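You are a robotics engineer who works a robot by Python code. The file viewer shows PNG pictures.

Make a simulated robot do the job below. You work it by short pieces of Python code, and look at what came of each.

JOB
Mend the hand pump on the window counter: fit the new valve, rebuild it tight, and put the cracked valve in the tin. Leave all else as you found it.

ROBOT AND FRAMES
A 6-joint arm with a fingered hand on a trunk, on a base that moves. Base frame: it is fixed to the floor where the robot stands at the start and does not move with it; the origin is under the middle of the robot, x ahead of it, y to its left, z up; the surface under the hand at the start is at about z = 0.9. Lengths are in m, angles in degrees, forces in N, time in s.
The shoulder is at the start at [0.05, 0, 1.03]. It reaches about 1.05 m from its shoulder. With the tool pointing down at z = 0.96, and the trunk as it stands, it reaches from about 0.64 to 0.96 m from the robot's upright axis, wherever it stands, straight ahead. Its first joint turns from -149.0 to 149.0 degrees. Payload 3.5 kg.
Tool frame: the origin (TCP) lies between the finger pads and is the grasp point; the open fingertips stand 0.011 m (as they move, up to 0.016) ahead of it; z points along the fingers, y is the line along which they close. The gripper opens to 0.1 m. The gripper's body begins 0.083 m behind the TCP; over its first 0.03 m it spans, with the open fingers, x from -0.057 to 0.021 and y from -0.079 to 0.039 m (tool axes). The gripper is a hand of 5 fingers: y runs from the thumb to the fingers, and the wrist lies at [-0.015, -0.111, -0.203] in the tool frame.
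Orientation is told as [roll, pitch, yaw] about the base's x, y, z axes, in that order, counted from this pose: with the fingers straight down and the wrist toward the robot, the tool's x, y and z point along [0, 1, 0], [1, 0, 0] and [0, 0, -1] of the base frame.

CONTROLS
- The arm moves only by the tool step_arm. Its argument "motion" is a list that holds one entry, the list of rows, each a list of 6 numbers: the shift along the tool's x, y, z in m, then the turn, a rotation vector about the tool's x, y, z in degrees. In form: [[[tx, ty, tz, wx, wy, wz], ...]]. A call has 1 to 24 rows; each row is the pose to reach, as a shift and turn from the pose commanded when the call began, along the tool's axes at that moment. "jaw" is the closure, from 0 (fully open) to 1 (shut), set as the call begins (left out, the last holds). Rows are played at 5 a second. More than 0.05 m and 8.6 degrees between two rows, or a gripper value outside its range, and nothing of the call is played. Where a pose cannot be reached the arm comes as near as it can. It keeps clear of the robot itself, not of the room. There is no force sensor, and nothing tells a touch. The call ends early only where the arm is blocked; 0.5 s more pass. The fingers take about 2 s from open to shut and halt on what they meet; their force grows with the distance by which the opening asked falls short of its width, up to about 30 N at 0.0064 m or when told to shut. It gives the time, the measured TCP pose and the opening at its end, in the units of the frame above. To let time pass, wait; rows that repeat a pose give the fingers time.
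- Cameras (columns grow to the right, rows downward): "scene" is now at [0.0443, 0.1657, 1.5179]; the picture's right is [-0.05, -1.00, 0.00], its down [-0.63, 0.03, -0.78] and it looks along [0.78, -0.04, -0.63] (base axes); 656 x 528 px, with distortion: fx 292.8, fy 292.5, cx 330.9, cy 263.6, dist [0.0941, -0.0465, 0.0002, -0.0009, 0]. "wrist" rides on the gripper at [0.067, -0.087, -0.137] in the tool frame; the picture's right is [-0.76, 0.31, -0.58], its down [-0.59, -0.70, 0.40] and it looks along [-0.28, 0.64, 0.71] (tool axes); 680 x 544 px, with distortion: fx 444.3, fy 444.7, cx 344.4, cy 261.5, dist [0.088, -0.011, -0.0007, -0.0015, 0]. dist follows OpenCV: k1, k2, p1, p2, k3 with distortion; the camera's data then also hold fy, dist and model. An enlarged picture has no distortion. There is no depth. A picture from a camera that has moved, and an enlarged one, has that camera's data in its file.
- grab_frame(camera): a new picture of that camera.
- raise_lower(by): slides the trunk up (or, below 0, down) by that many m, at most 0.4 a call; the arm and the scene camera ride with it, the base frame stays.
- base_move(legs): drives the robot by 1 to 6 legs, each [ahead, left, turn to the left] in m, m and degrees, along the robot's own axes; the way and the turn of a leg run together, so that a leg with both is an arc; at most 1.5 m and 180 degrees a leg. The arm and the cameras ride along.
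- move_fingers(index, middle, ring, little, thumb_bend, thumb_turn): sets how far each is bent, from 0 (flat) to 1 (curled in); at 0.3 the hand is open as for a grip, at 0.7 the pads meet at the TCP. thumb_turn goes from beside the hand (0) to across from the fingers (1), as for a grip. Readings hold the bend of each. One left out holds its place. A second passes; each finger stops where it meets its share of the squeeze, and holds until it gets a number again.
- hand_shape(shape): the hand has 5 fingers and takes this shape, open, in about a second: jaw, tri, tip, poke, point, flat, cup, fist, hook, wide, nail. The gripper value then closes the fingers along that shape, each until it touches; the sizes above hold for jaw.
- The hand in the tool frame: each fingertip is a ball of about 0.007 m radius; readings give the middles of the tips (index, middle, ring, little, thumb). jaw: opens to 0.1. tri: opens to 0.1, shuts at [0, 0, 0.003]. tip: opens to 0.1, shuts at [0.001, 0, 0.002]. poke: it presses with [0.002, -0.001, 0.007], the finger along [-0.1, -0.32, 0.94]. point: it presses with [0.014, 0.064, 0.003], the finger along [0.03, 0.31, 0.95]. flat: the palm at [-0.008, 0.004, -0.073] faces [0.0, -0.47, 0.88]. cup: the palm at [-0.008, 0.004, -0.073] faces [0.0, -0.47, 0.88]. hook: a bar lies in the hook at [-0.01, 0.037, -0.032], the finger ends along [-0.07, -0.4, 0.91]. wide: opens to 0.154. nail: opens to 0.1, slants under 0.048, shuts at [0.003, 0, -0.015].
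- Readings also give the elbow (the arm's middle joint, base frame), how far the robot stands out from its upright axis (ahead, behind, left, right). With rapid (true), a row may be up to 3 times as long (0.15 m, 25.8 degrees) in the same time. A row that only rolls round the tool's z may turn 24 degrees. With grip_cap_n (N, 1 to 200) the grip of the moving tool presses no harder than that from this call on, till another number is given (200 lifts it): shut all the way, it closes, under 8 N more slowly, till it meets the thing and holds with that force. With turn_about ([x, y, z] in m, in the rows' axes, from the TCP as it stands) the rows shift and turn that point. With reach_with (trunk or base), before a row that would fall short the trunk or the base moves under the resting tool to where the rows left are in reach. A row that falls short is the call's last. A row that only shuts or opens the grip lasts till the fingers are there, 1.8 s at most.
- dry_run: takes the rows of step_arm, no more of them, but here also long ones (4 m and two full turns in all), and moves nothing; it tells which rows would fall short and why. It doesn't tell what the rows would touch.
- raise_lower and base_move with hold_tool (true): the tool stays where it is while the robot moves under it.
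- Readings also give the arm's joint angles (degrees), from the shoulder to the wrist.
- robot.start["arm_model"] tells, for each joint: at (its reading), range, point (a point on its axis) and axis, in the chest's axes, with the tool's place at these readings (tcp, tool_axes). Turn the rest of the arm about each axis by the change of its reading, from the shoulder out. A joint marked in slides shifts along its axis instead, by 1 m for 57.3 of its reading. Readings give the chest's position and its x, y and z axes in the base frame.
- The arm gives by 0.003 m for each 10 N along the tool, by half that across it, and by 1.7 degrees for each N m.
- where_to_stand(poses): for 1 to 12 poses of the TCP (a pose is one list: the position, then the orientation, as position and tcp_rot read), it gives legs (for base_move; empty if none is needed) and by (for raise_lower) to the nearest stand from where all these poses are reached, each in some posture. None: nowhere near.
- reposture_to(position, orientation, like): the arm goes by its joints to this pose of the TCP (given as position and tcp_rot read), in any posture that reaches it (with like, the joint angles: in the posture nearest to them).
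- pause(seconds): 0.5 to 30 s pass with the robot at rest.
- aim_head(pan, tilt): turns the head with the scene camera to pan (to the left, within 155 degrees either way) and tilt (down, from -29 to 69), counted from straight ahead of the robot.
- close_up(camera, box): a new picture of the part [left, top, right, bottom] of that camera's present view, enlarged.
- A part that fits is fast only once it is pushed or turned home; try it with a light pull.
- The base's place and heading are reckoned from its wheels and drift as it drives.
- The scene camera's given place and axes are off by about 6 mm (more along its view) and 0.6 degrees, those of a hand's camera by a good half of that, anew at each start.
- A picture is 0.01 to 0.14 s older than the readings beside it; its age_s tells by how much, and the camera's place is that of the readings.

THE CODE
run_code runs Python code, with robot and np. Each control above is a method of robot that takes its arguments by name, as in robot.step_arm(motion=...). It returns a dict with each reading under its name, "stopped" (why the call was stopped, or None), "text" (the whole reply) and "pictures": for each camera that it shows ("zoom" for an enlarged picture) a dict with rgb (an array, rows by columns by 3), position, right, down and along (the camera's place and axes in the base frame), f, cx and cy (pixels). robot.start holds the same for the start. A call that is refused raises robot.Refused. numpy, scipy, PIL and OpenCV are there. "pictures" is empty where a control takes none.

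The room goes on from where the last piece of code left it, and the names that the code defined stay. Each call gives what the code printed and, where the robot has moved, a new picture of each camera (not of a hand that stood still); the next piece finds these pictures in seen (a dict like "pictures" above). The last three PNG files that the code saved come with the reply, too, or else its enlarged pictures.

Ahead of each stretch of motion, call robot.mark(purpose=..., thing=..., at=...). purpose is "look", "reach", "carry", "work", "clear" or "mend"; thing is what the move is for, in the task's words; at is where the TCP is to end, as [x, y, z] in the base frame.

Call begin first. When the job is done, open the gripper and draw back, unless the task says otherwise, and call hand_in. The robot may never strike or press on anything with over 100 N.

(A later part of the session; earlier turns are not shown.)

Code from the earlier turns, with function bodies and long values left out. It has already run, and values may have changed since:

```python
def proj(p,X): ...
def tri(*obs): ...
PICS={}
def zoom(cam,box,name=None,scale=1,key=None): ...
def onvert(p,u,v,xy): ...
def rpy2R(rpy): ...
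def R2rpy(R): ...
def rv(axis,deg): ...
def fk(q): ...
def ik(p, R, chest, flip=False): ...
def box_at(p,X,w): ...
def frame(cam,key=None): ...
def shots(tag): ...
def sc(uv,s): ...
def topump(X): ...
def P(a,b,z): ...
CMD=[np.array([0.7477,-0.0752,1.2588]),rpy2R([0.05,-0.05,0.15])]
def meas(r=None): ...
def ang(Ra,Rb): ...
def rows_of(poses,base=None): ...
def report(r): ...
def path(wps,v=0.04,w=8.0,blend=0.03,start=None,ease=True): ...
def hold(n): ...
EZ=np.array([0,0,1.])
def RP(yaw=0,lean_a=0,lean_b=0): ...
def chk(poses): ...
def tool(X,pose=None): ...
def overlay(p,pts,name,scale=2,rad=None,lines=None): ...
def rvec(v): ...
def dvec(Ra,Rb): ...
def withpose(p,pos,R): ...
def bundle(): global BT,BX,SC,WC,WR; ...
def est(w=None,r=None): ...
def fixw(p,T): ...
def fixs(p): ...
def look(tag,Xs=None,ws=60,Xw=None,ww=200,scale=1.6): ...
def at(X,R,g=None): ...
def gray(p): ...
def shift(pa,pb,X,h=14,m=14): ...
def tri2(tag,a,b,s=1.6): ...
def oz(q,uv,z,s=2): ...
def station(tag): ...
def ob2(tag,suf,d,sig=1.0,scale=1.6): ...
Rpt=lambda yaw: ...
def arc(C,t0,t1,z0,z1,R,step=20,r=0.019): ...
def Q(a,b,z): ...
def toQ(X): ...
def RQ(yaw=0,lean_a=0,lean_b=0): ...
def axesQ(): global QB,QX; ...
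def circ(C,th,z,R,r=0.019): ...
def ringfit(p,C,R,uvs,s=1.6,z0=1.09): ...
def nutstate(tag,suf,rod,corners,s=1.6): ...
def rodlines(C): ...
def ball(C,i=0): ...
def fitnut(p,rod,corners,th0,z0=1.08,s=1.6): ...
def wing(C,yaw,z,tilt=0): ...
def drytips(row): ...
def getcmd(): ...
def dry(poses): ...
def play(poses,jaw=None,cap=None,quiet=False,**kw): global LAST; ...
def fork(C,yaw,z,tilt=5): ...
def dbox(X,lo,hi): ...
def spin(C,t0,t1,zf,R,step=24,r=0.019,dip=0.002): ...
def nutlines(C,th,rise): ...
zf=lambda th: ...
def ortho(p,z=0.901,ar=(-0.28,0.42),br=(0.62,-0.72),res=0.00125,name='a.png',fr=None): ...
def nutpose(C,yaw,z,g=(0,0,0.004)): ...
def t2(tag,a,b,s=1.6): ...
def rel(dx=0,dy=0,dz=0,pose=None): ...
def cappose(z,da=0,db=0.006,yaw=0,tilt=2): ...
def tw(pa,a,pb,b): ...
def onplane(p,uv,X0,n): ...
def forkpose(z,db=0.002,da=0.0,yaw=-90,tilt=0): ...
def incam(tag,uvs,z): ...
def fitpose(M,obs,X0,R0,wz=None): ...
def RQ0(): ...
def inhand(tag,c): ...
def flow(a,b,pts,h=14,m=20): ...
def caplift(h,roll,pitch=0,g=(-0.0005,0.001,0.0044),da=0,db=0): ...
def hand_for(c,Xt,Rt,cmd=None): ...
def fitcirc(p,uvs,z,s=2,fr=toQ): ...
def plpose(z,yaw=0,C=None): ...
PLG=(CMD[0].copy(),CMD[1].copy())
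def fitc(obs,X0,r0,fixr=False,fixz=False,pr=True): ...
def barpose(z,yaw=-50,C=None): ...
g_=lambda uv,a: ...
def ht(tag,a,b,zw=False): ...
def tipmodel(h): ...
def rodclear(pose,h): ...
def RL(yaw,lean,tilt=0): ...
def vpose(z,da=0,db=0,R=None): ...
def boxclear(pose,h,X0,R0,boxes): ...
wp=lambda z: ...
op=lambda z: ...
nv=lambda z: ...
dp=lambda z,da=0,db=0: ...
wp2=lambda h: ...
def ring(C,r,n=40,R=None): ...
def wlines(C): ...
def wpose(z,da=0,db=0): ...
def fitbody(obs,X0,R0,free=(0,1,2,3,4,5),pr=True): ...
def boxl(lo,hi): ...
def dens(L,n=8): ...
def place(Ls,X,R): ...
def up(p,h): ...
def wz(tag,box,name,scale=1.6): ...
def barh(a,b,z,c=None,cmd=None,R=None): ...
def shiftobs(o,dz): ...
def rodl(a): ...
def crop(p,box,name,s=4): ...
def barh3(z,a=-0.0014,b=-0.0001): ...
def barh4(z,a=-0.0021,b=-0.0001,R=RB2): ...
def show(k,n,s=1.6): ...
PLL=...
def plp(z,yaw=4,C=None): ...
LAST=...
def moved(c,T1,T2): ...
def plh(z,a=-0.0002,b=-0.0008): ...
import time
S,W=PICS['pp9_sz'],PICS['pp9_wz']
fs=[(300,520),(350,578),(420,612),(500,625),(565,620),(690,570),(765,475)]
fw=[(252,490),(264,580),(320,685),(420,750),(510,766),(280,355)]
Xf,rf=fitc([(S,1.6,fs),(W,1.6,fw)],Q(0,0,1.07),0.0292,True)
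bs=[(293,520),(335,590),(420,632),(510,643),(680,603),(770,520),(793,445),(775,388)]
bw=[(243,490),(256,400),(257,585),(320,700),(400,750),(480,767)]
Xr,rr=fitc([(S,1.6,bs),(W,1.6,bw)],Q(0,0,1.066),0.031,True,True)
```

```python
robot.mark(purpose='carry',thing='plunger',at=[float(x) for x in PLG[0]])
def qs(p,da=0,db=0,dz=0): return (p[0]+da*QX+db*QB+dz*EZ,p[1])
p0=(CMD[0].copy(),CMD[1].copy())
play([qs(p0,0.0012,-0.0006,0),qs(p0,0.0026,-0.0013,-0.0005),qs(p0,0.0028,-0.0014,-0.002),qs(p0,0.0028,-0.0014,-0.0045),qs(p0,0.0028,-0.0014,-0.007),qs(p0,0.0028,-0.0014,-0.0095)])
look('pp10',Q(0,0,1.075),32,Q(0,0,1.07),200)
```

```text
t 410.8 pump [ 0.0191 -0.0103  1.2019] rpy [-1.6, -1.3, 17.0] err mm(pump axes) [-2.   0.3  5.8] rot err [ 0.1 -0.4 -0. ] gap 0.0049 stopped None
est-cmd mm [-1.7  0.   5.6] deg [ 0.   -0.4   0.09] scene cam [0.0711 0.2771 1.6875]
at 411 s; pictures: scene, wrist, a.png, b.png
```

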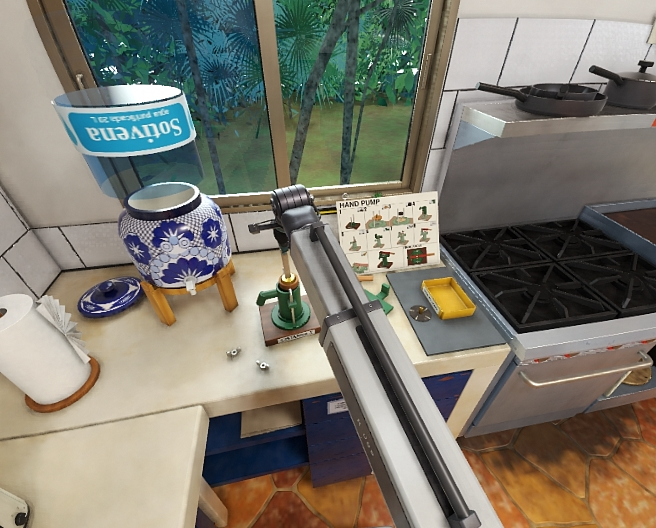

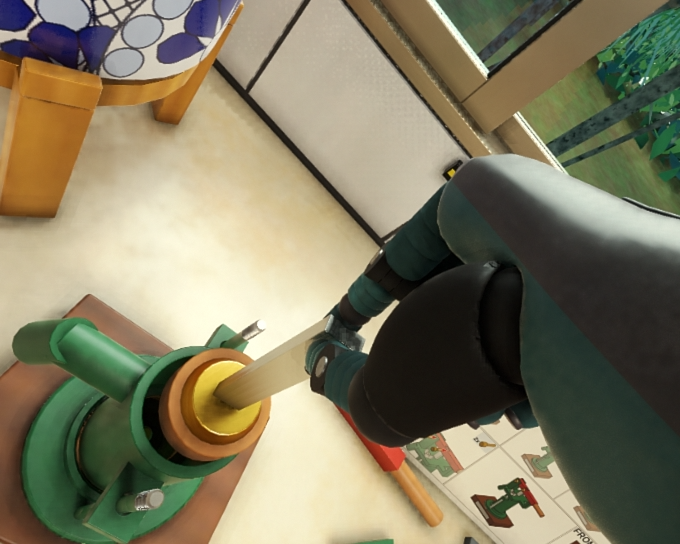

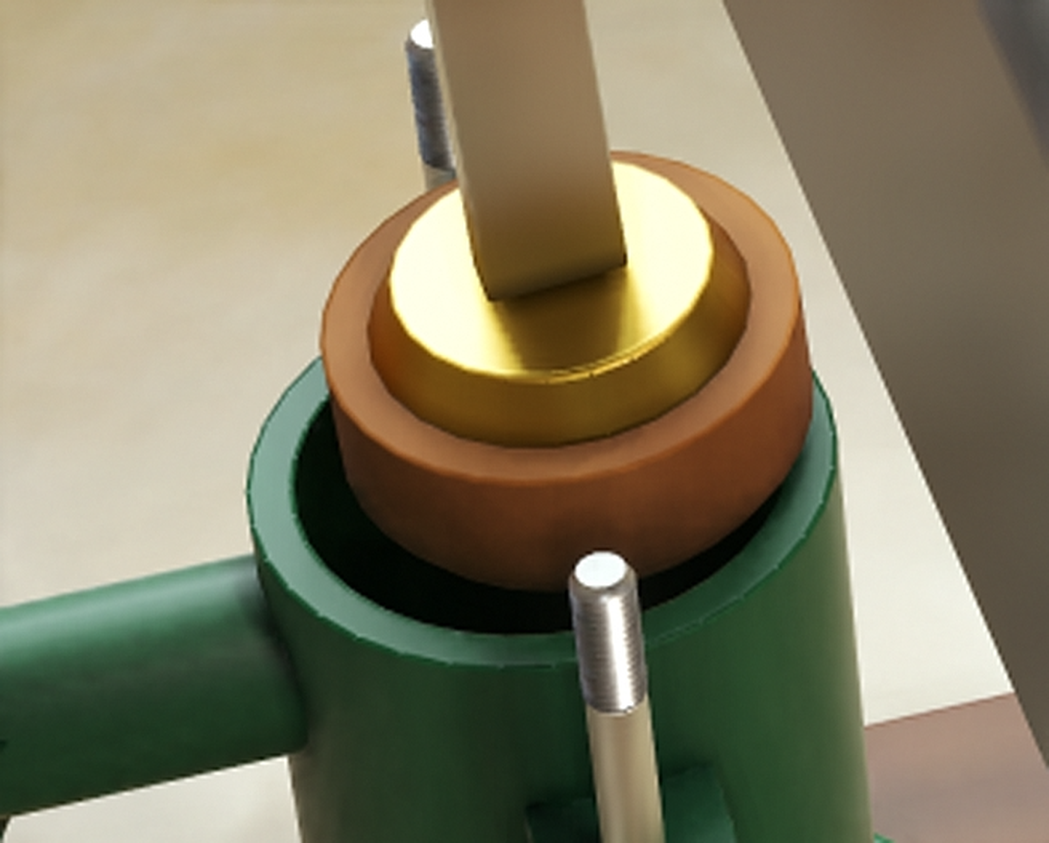

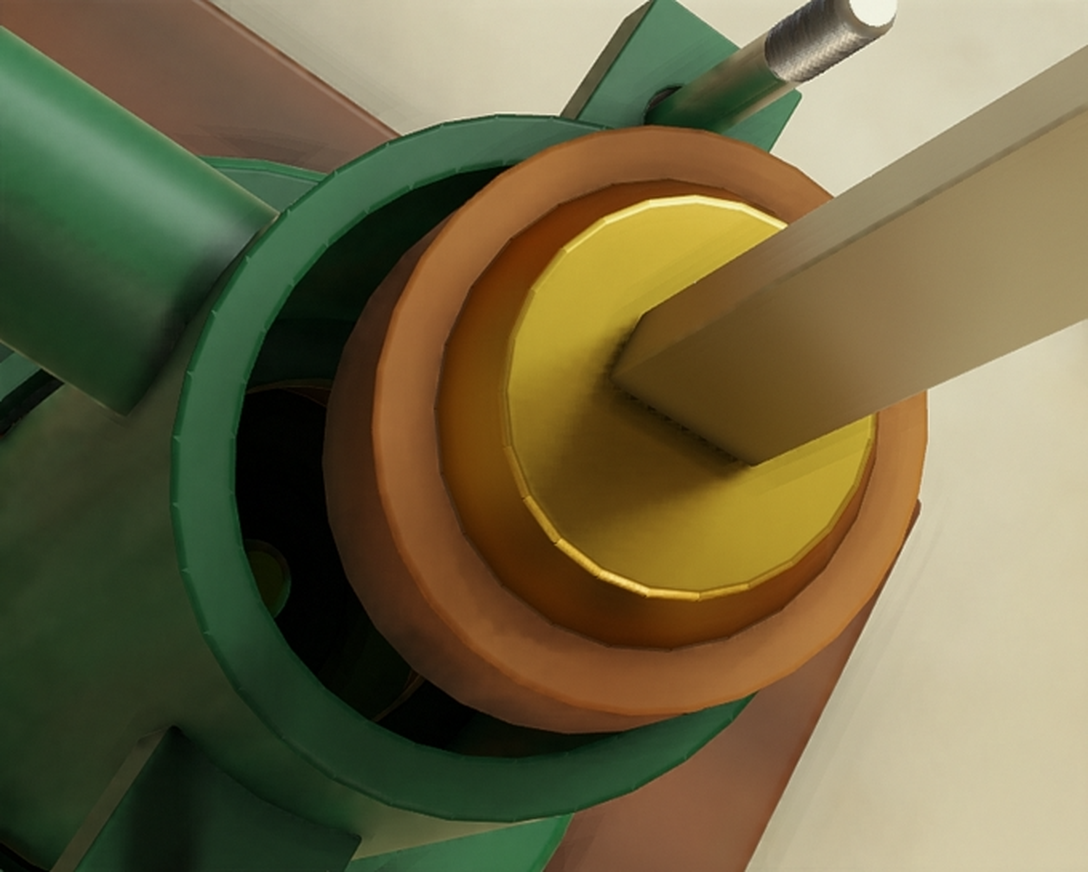

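```python
robot.mark(purpose='mend',thing='plunger',at=[float(x) for x in up(CMD,0.0105)[0]])
play(path([up(CMD,0.0105)],v=0.004)+[up(CMD,0.0105)]*2)
look('pp11',Q(0,0,1.075),32,Q(0,0,1.07),200)
```

```text
t 412.4 pump [ 0.021  -0.011   1.2052] rpy [-1.7, -1.1, 17.1] err mm(pump axes) [-0.1 -0.4 -1.4] rot err [-0.1 -0.2  0.1] gap 0.0147 stopped None
est-cmd mm [ 0.2 -1.1 -1.1] deg [-0.15 -0.11  0.15] scene cam [0.0735 0.2778 1.6871]
at 412 s; pictures: scene, wrist, a.png, b.png
```

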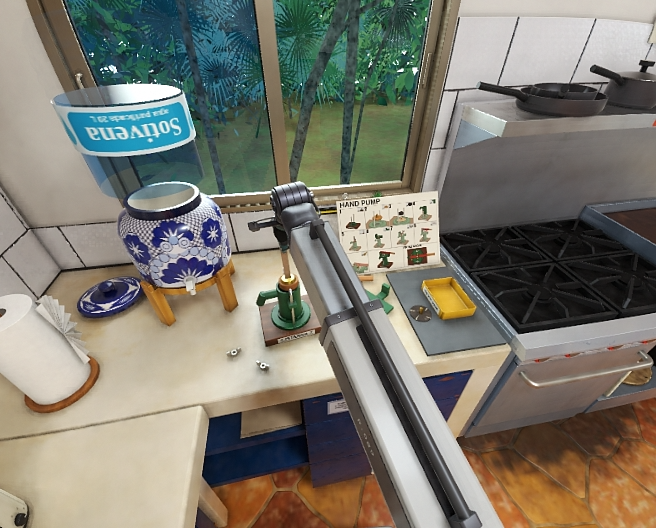

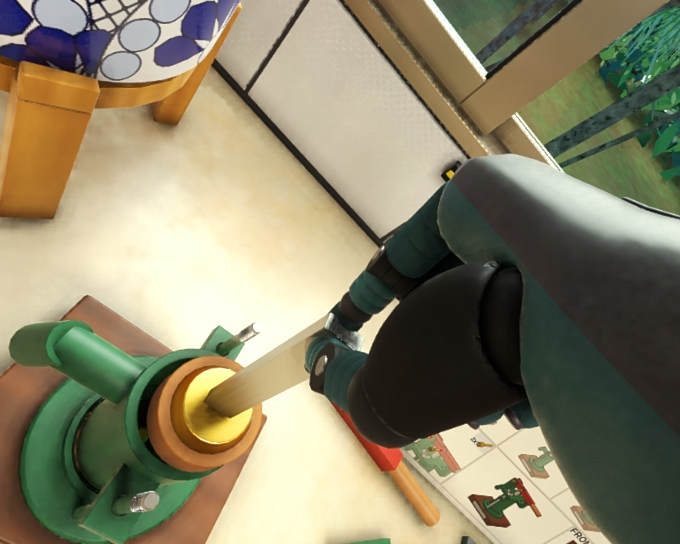

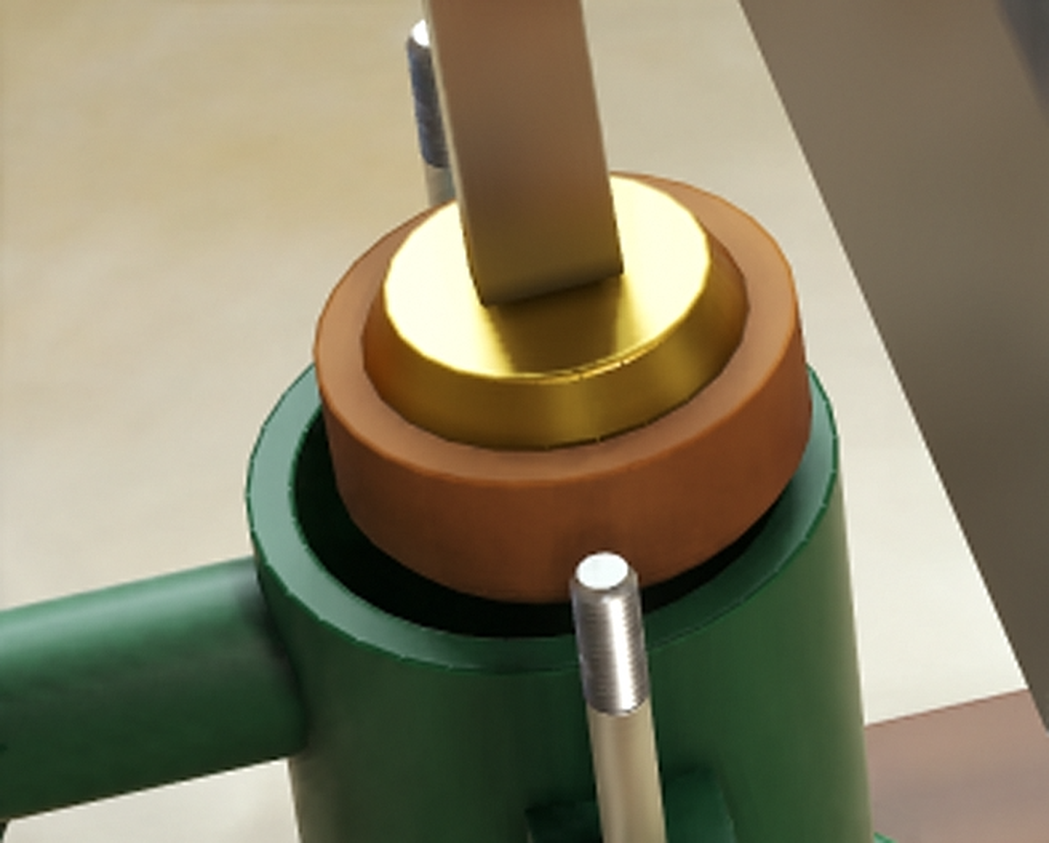

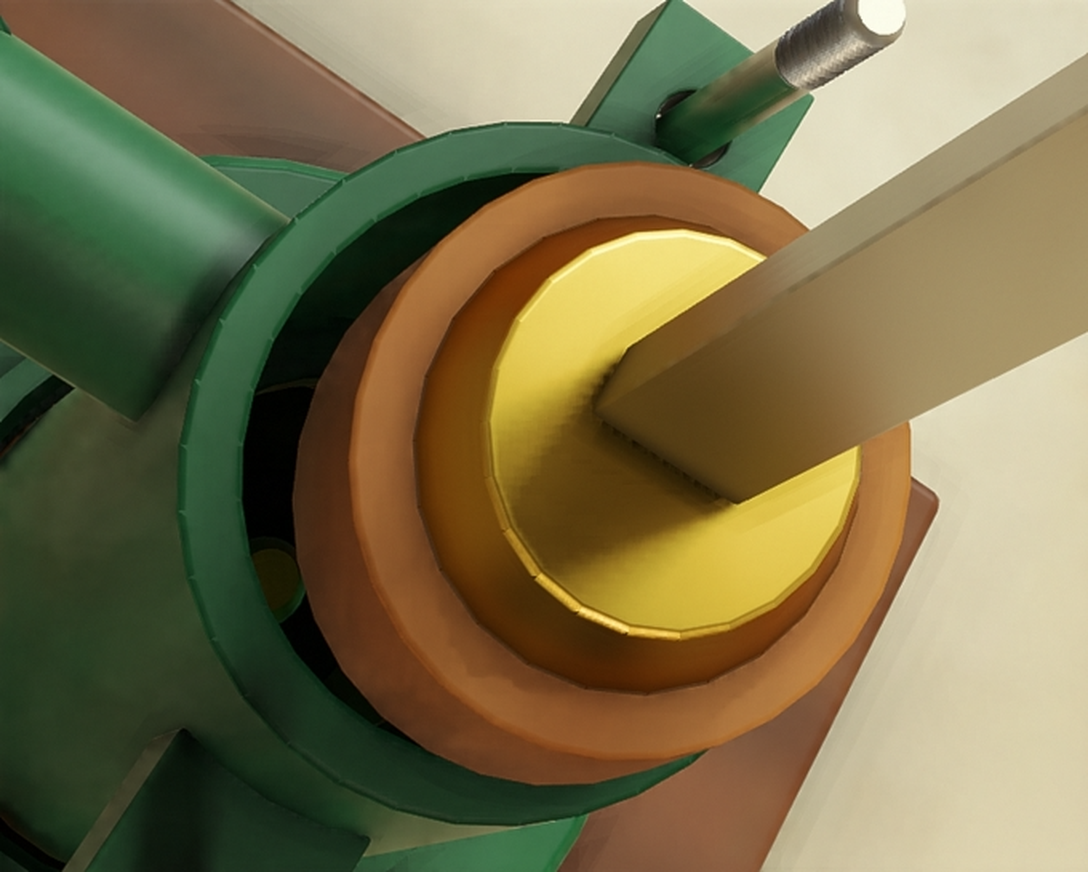

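```python
print(np.array(LAST['fingertips']),LAST['bend'])
def pfit(tag,ts,tw,rs,rw,fs,fw,bs,bw,top=None):
    S,W=PICS[tag+'_sz'],PICS[tag+'_wz']
    os_=(S,1.6,[('c',(0,0,-.122),.0293,ts),('p',(-.004,.0087,-.1135),rs[0]),('p',(-.004,-.0087,-.1135),rs[1]),('c',(0,0,-.142),.0292,fs)])
    ow_=(W,1.6,[('c',(0,0,-.122),.0293,tw),('p',(-.004,.0087,-.1135),rw[0]),('p',(-.004,-.0087,-.1135),rw[1]),('c',(0,0,-.142),.0292,fw)]+rw[2:])
    c=fitbody([os_,ow_],Q(0,0,1.213),RQ0());f=c[0]+c[1]@[0,0,-.145]
    Xr,_=fitc([(S,1.6,bs),(W,1.6,bw)],Q(0,0,1.066),0.031,True,True,pr=False)
    print(tag,'foot',toQ(f),'bore',toQ(Xr),'foot-bore mm',(1000*(toQ(f)-toQ(Xr))).round(1),'TCP',toQ(S['T'][0]));return c
c11=pfit('pp11',[(314,355),(355,250),(630,174),(740,204),(798,295),(760,390),(540,478),(380,440)],[(351,470),(393,300),(503,196),(638,162),(765,197),(910,450),(860,622),(635,759),(460,708)],
 [(483,306),(623,273)],[(597,412),(738,504),('l',(.004,.0087,-.11),(.004,.0087,0),[(700,300),(1087,55)]),('l',(-.004,-.0087,-.11),(-.004,-.0087,0),[(800,473),(1087,333)])],
 [(340,495),(390,556),(460,592),(540,604),(700,568),(800,465)],[(294,510),(306,600),(362,703),(462,768),(560,784),(320,378)],[(293,510),(335,584),(420,626),(510,637),(680,598),(310,440)],[(243,490),(256,395),(257,580),(320,686),(330,262),(430,195),(520,174)])
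c9=pfit('pp9',[(276,375),(315,275),(600,192),(700,222),(762,320),(715,420),(500,506),(345,470)],[(308,460),(350,290),(460,186),(595,151),(720,183),(866,440),(815,615),(590,746),(420,698)],
 [(450,328),(588,294)],[(553,403),(697,492),('l',(.004,.0087,-.11),(.004,.0087,0),[(700,274),(1087,54)]),('l',(-.004,-.0087,-.11),(-.004,-.0087,0),[(800,448),(1087,330)])],fs,fw,bs,bw)
c10=pfit('pp10',[(321,345),(360,240),(630,152),(745,185),(802,280),(762,380),(540,480),(390,445)],[(373,430),(415,265),(525,160),(655,126),(785,160),(928,420),(878,588),(655,717),(485,670)],
 [(489,301),(626,263)],[(613,376),(753,466),('l',(.004,.0087,-.11),(.004,.0087,0),[(700,279),(1087,46)]),('l',(-.004,-.0087,-.11),(-.004,-.0087,0),[(800,443),(1087,315)])],
 [(348,485),(395,545),(465,580),(540,591),(700,557),(805,440)],[(323,470),(335,555),(390,650),(490,718),(590,732),(350,338)],[(293,500),(335,580),(420,622),(510,633),(680,595),(310,435)],[(234,480),(247,390),(248,570),(310,675),(325,255),(425,188),(510,167)])
overlay(PICS['pp11_wz'],[],'a.png',1.6,lines=place(PLL,*c11));wz('pp11',[270,280,400,384],'b.png');
```

```text
[[ 0.0005  0.0105  0.0017]
 [-0.0077 -0.0152 -0.0484]
 [-0.0231 -0.0191 -0.0549]
 [-0.0321 -0.0177 -0.0634]
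 [ 0.0023 -0.0031  0.0005]] [0.68, 1.0, 1.0, 1.0, 0.72, 1.0]
Q [ 0.0023 -0.0014  1.2139] P [ 0.0247 -0.0089  1.2139] rot about a,b,z (Q) [-1.6   1.93  0.49] res mm max/rms 0.96 0.3
pp11 foot [-0.0026 -0.0055  1.0691] bore [ 0.0007 -0.0018  1.066 ] foot-bore mm [-3.3 -3.7  3.1] TCP [-0.0015 -0.0037  1.2055]
Q [-0.0031  0.0009  1.2133] P [ 0.019  -0.0073  1.2133] rot about a,b,z (Q) [-0.43  0.1   2.35] res mm max/rms 0.81 0.29
pp9 foot [-0.0033 -0.0002  1.0683] bore [-0.0002 -0.0014  1.066 ] foot-bore mm [-3.1  1.2  2.3] TCP [-0.0048 -0.0019  1.2036]
Q [-0.0004  0.0003  1.2111] P [ 0.0218 -0.0075  1.2111] rot about a,b,z (Q) [-2.9  -1.62  2.18] res mm max/rms 0.97 0.31
pp10 foot [ 0.0038 -0.007   1.0663] bore [ 0.001  -0.0015  1.066 ] foot-bore mm [ 2.8 -5.5  0.3] TCP [-0.0032 -0.0024  1.2018]
at 412 s; pictures: a.png, b.png
```

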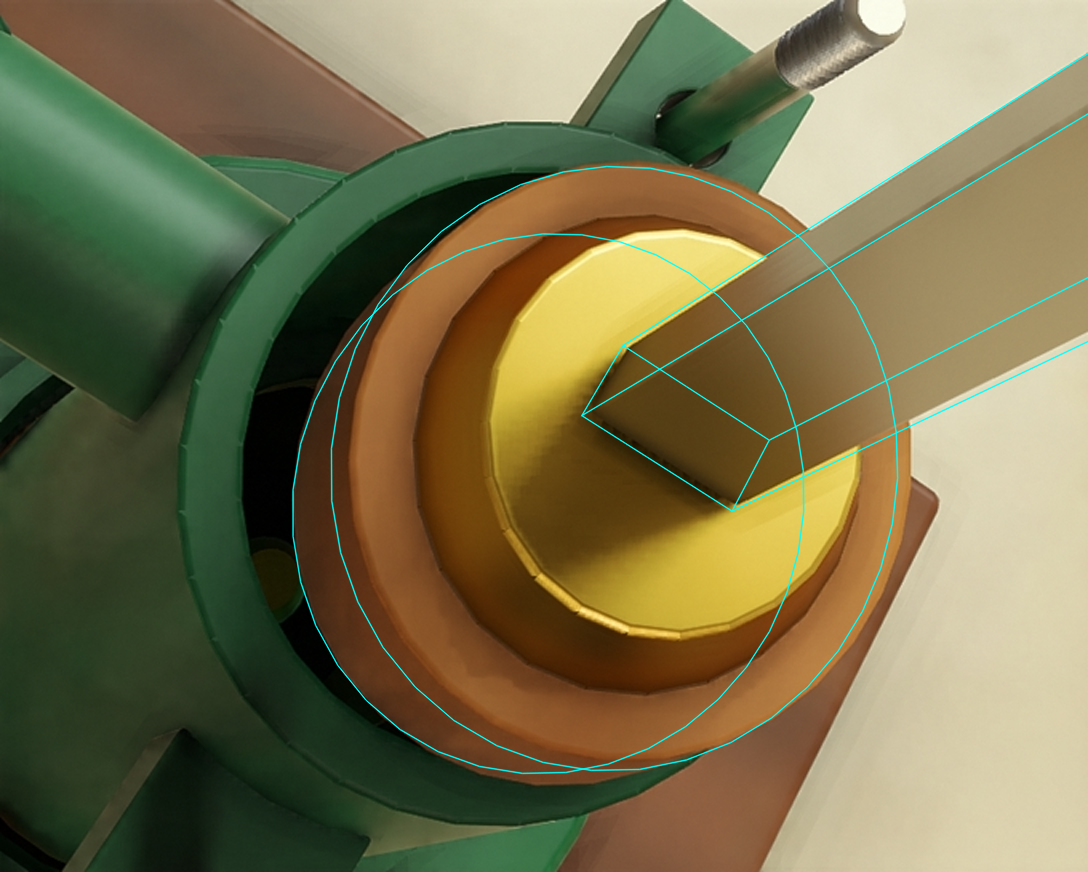

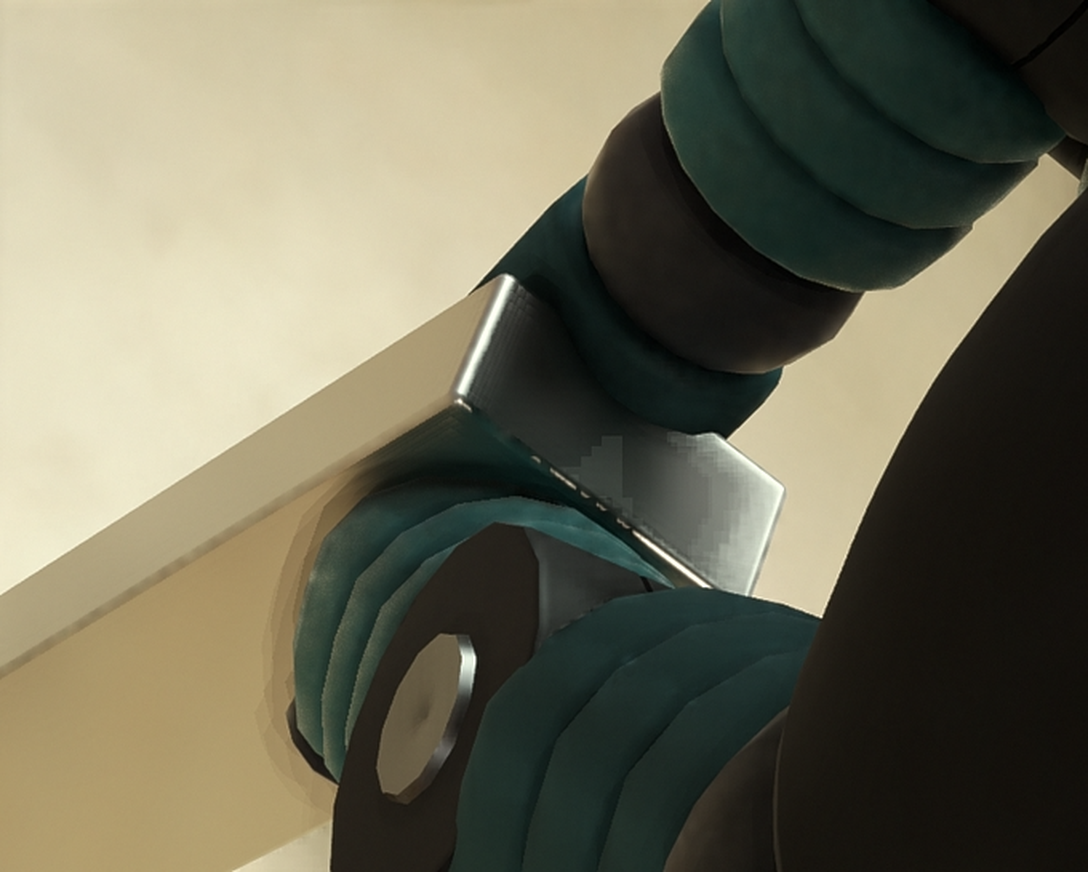

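```python
p0=(CMD[0].copy(),CMD[1].copy())
play([qs(p0,0.0031*t,0.0033*t,0.0008*min(1,3*t)) for t in (0.1,0.25,0.45,0.65,0.82,0.94,1.0,1.0)])
look('pp12',Q(0,0,1.075),32,Q(0,0,1.07),200)
```

```text
t 414.1 pump [ 0.0232 -0.0059  1.2045] rpy [-1.7, -1.1, 17.1] err mm(pump axes) [-0.5  1.  -2.9] rot err [-0.1 -0.2  0.1] gap 0.0033 stopped None
est-cmd mm [ 0.2  0.5 -1.4] deg [-0.15 -0.19  0.1 ] scene cam [0.0735 0.2778 1.6871]
at 414 s; pictures: scene, wrist, a.png, b.png
```

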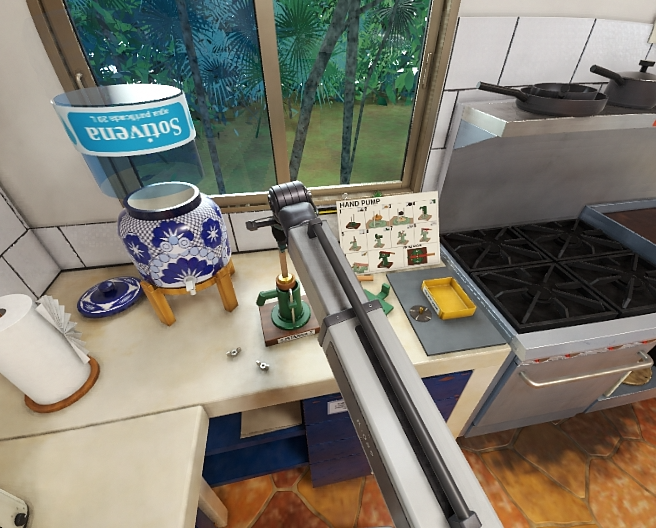

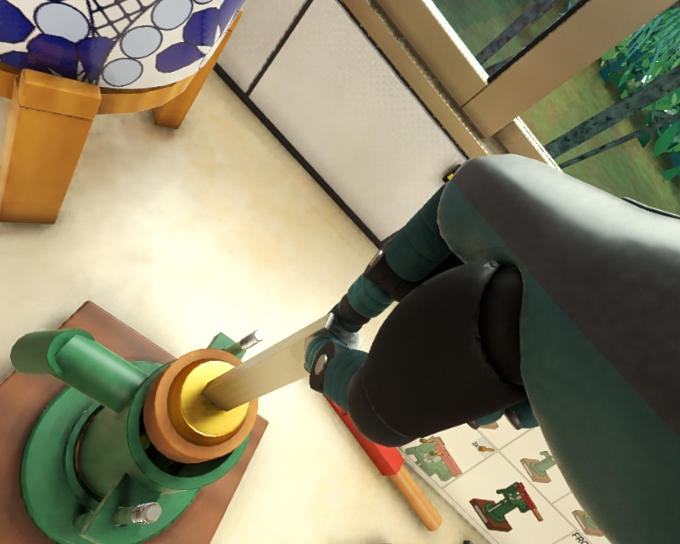

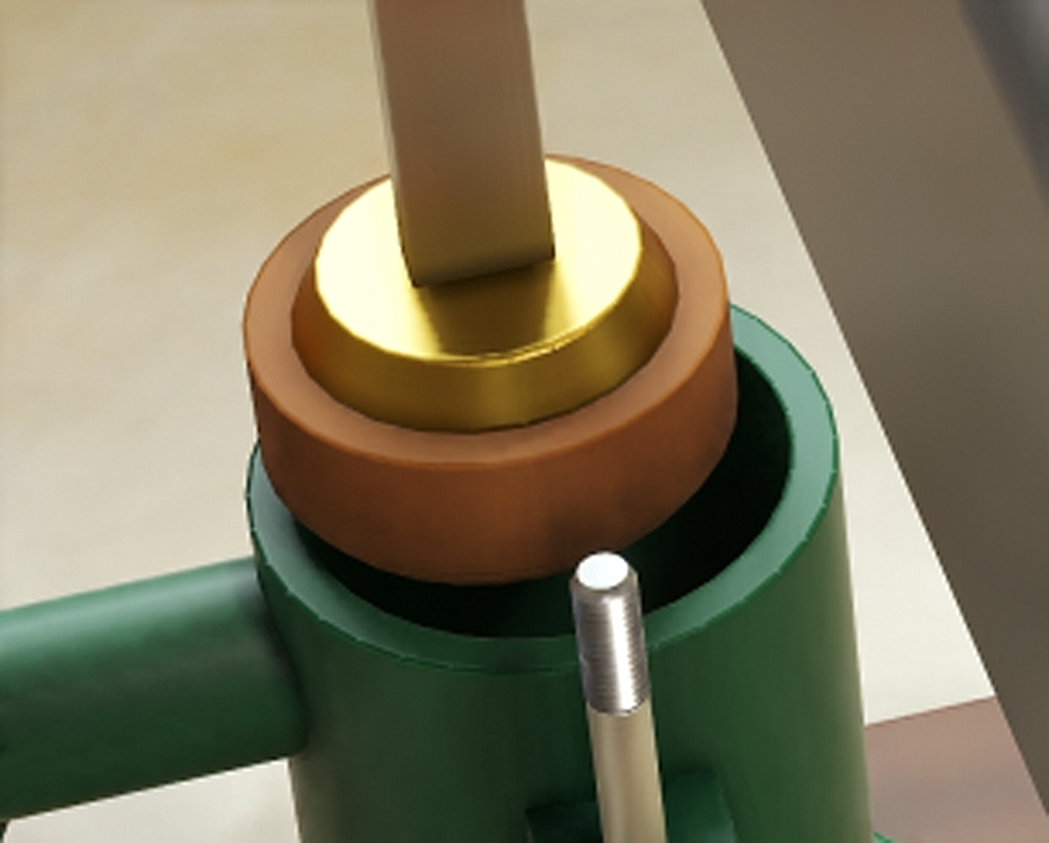

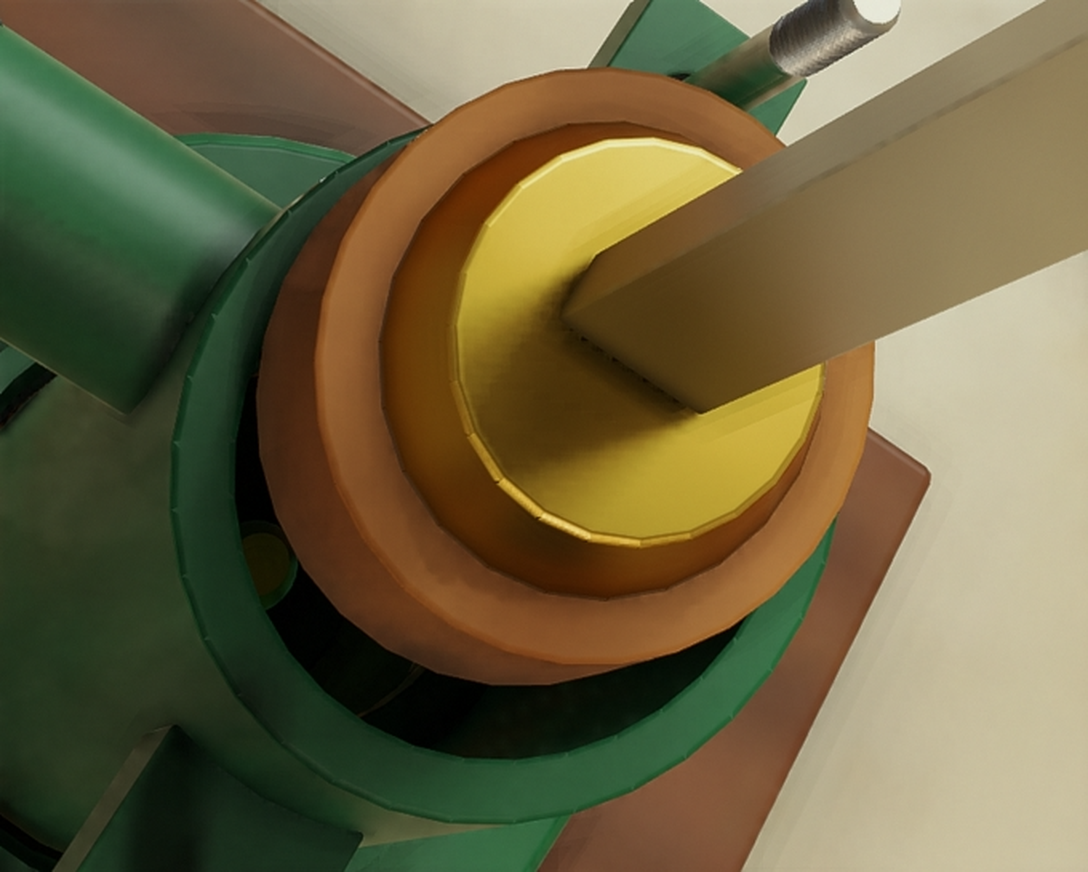

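```python
for i in range(3):
    w=frame('wrist');print(robot.dry_run(motion=[[[0,0,0,0,0,0]]]).get('clock'),flow(PICS['pp12_w'],w,[(226,410),(205,395)]).tolist(),w.get('age_s'))
    time.sleep(0.3)
c12=pfit('pp12',[(244,325),(283,230),(560,155),(660,185),(729,275),(685,372),(470,464),(310,420)],[(315,375),(357,212),(468,103),(600,69),(728,102),(874,360),(825,532),(598,664),(428,615)],
 [(412,287),(553,258)],[(562,318),(703,413),('l',(.004,.0087,-.11),(.004,.0087,0),[(700,196),(1050,3)]),('l',(-.004,-.0087,-.11),(-.004,-.0087,0),[(800,372),(1087,252)])],
 [(268,485),(315,542),(390,575),(470,584),(640,540),(728,440)],[(258,410),(270,500),(325,600),(425,668),(520,686),(285,275)],[(335,584),(420,626),(510,637),(680,598),(770,515),(793,440),(770,378)],[(234,480),(248,570),(310,675),(420,745),(520,759),(620,738),(700,682)])
```

```text
None [[0.4300000071525574, -0.05000000074505806], [0.12999999523162842, -0.3400000035762787]] 0.09
None [[-0.14000000059604645, 0.009999999776482582], [-0.009999999776482582, 0.10999999940395355]] 0.09
None [[-1.3600000143051147, 0.15000000596046448], [-0.07999999821186066, 0.8500000238418579]] 0.09
Q [0.006  0.0032 1.2141] P [ 0.0277 -0.0038  1.2141] rot about a,b,z (Q) [-0.01  0.85  0.28] res mm max/rms 1.07 0.29
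pp12 foot [0.0038 0.0032 1.0691] bore [ 0.0009 -0.0014  1.066 ] foot-bore mm [2.9 4.5 3.1] TCP [0.0018 0.0011 1.2061]
at 414 s; pictures: scene, wrist
```

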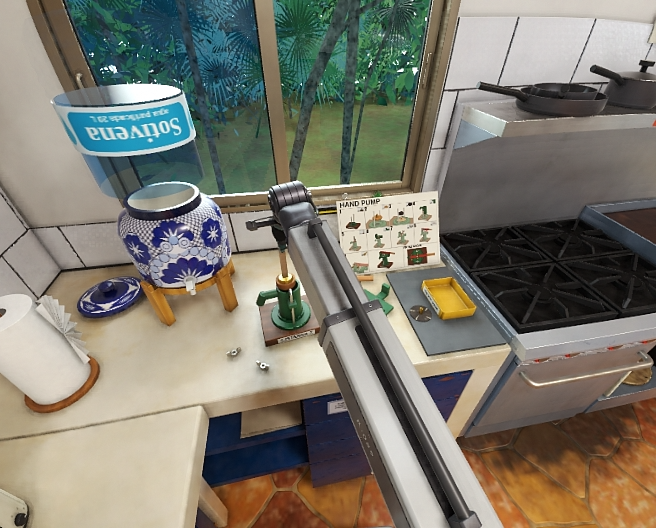

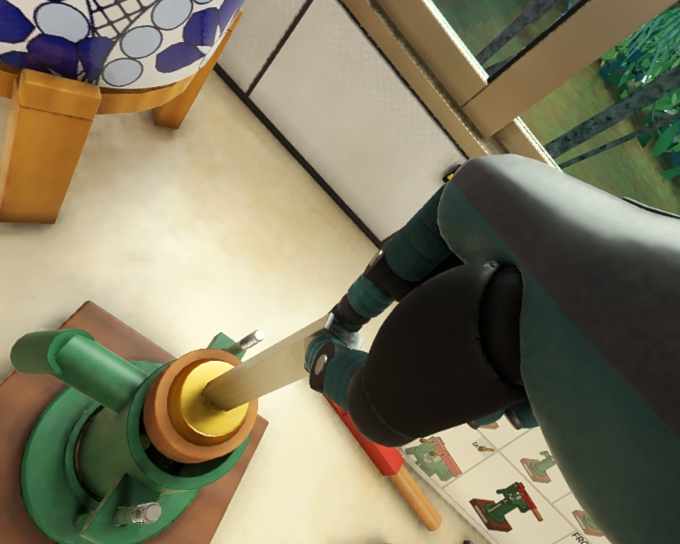

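```python
p0=(CMD[0].copy(),CMD[1].copy())
play([qs(p0,-0.0031*t,-0.0034*t,0) for t in (0.2,0.5,0.8,1.0)]+[qs(p0,-0.0031,-0.0034,0)]*6)
look('pp13',Q(0,0,1.075),32,Q(0,0,1.07),200)
```

```text
t 416.2 pump [ 0.0209 -0.0097  1.207 ] rpy [-1.7, -1.1, 17.1] err mm(pump axes) [-0.1  0.9 -0.4] rot err [-0.1 -0.2  0.1] gap 0.0033 stopped None
est-cmd mm [ 0.4  0.5 -0.2] deg [-0.16 -0.16  0.16] scene cam [0.0735 0.2778 1.6871]
at 416 s; pictures: scene, wrist, a.png, b.png
```

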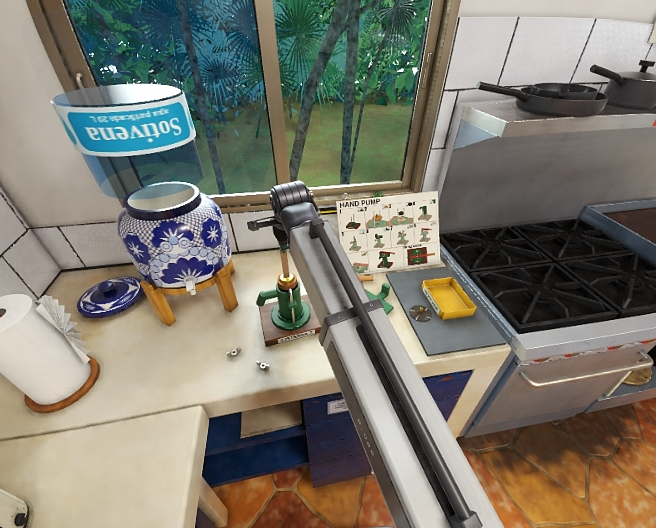

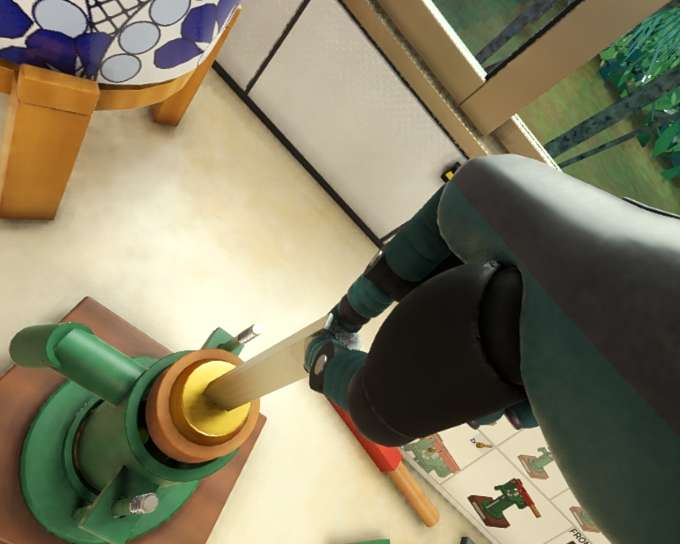

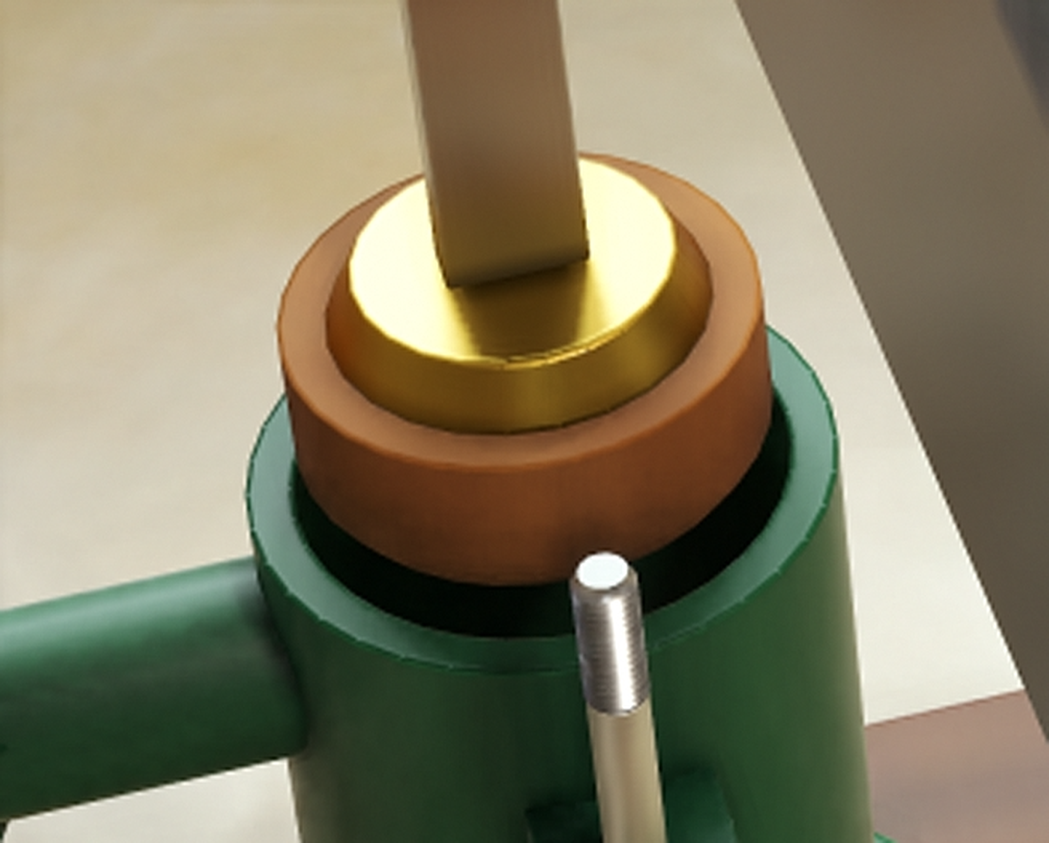

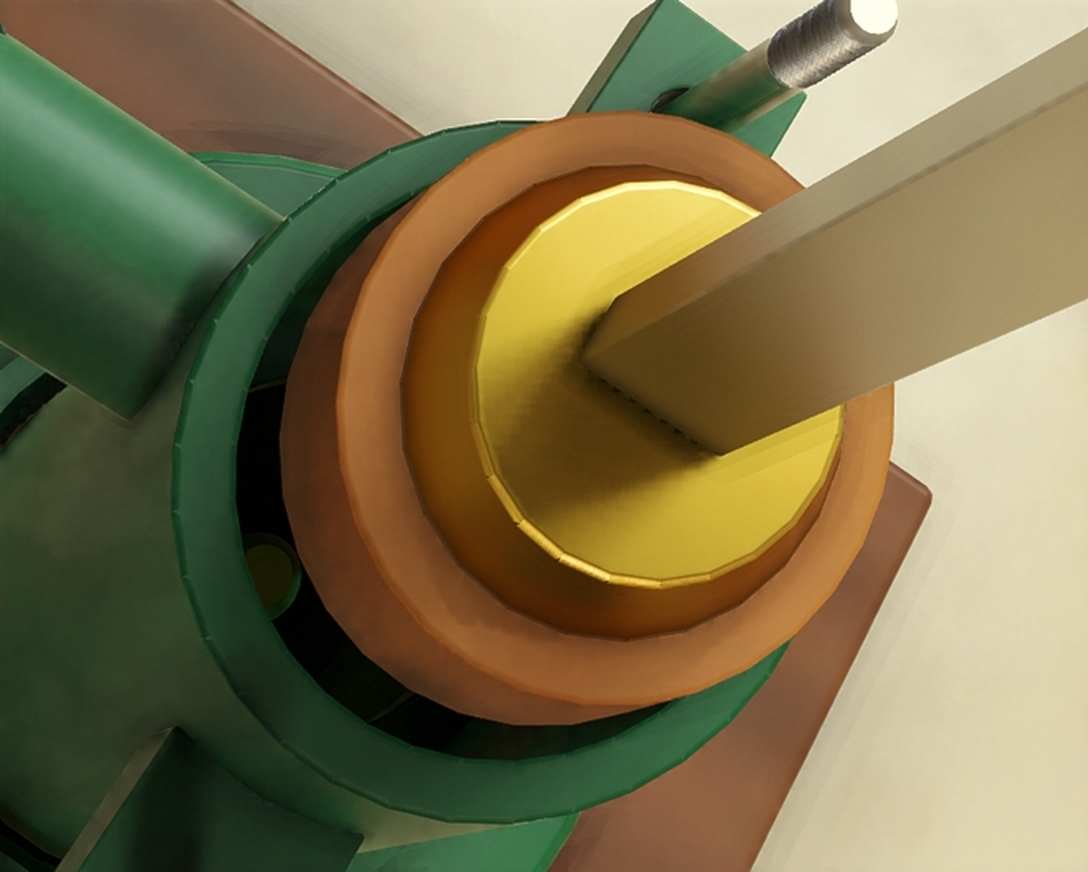

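```python
c13=pfit('pp13',[(278,325),(317,230),(595,154),(695,185),(764,275),(720,372),(505,465),(345,421)],[(337,415),(379,252),(490,146),(622,112),(750,145),(894,402),(845,573),(620,706),(450,657)],
 [(448,289),(589,259)],[(582,360),(723,455),('l',(.004,.0087,-.11),(.004,.0087,0),[(700,248),(1087,28)]),('l',(-.004,-.0087,-.11),(-.004,-.0087,0),[(800,424),(1087,301)])],
 [(303,485),(350,542),(425,575),(505,585),(680,538),(763,440)],[(280,450),(292,540),(347,640),(447,708),(542,726),(307,318)],[(293,510),(335,584),(420,626),(510,637),(680,598),(770,515),(793,440),(778,392)],[(236,480),(250,570),(312,677),(420,747),(510,759),(620,735),(262,360),(330,252)])
```

```text
Q [ 0.0029 -0.0001  1.215 ] P [ 0.0252 -0.0075  1.215 ] rot about a,b,z (Q) [-0.37  0.59  0.26] res mm max/rms 0.94 0.28
pp13 foot [ 0.0015 -0.0011  1.07  ] bore [ 0.0009 -0.0014  1.066 ] foot-bore mm [0.5 0.3 4. ] TCP [-0.0011 -0.0023  1.2072]
at 416 s; pictures: none, as the robot has not moved
```

```python
robot.mark(purpose='carry',thing='plunger',at=[float(x) for x in qs(CMD,0,0,-0.081)[0]])
p0=(CMD[0].copy(),CMD[1].copy())
play([qs(p0,-0.0003,-0.0002,-d) for d in (0.001,0.0025,0.004,0.0055,0.007,0.0085,0.010)])
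e=meas()[0][2]-CMD[0][2]
if e<0.0022:
    play(path([qs(p0,-0.0012,-0.0005,-0.045)],v=0.008))
look('pp14',Q(0,0,1.09),45,Q(0,0,1.07),200)
```

```text
t 417.8 pump [ 0.0207 -0.0107  1.1968] rpy [-1.7, -1.1, 17.1] err mm(pump axes) [-0.1  0.2 -0.6] rot err [-0.1 -0.2  0.1] gap 0.0033 stopped None
t 419.5 pump [ 0.0195 -0.0107  1.161 ] rpy [-1.7, -1.1, 17.1] err mm(pump axes) [-0.5  0.7 -1.4] rot err [-0.1 -0.2  0.1] gap 0.0034 stopped None
est-cmd mm [ 0.5  0.6 -0.8] deg [-0.11 -0.15  0.13] scene cam [0.0735 0.2778 1.6871]
at 419 s; pictures: scene, wrist, a.png, b.png
```

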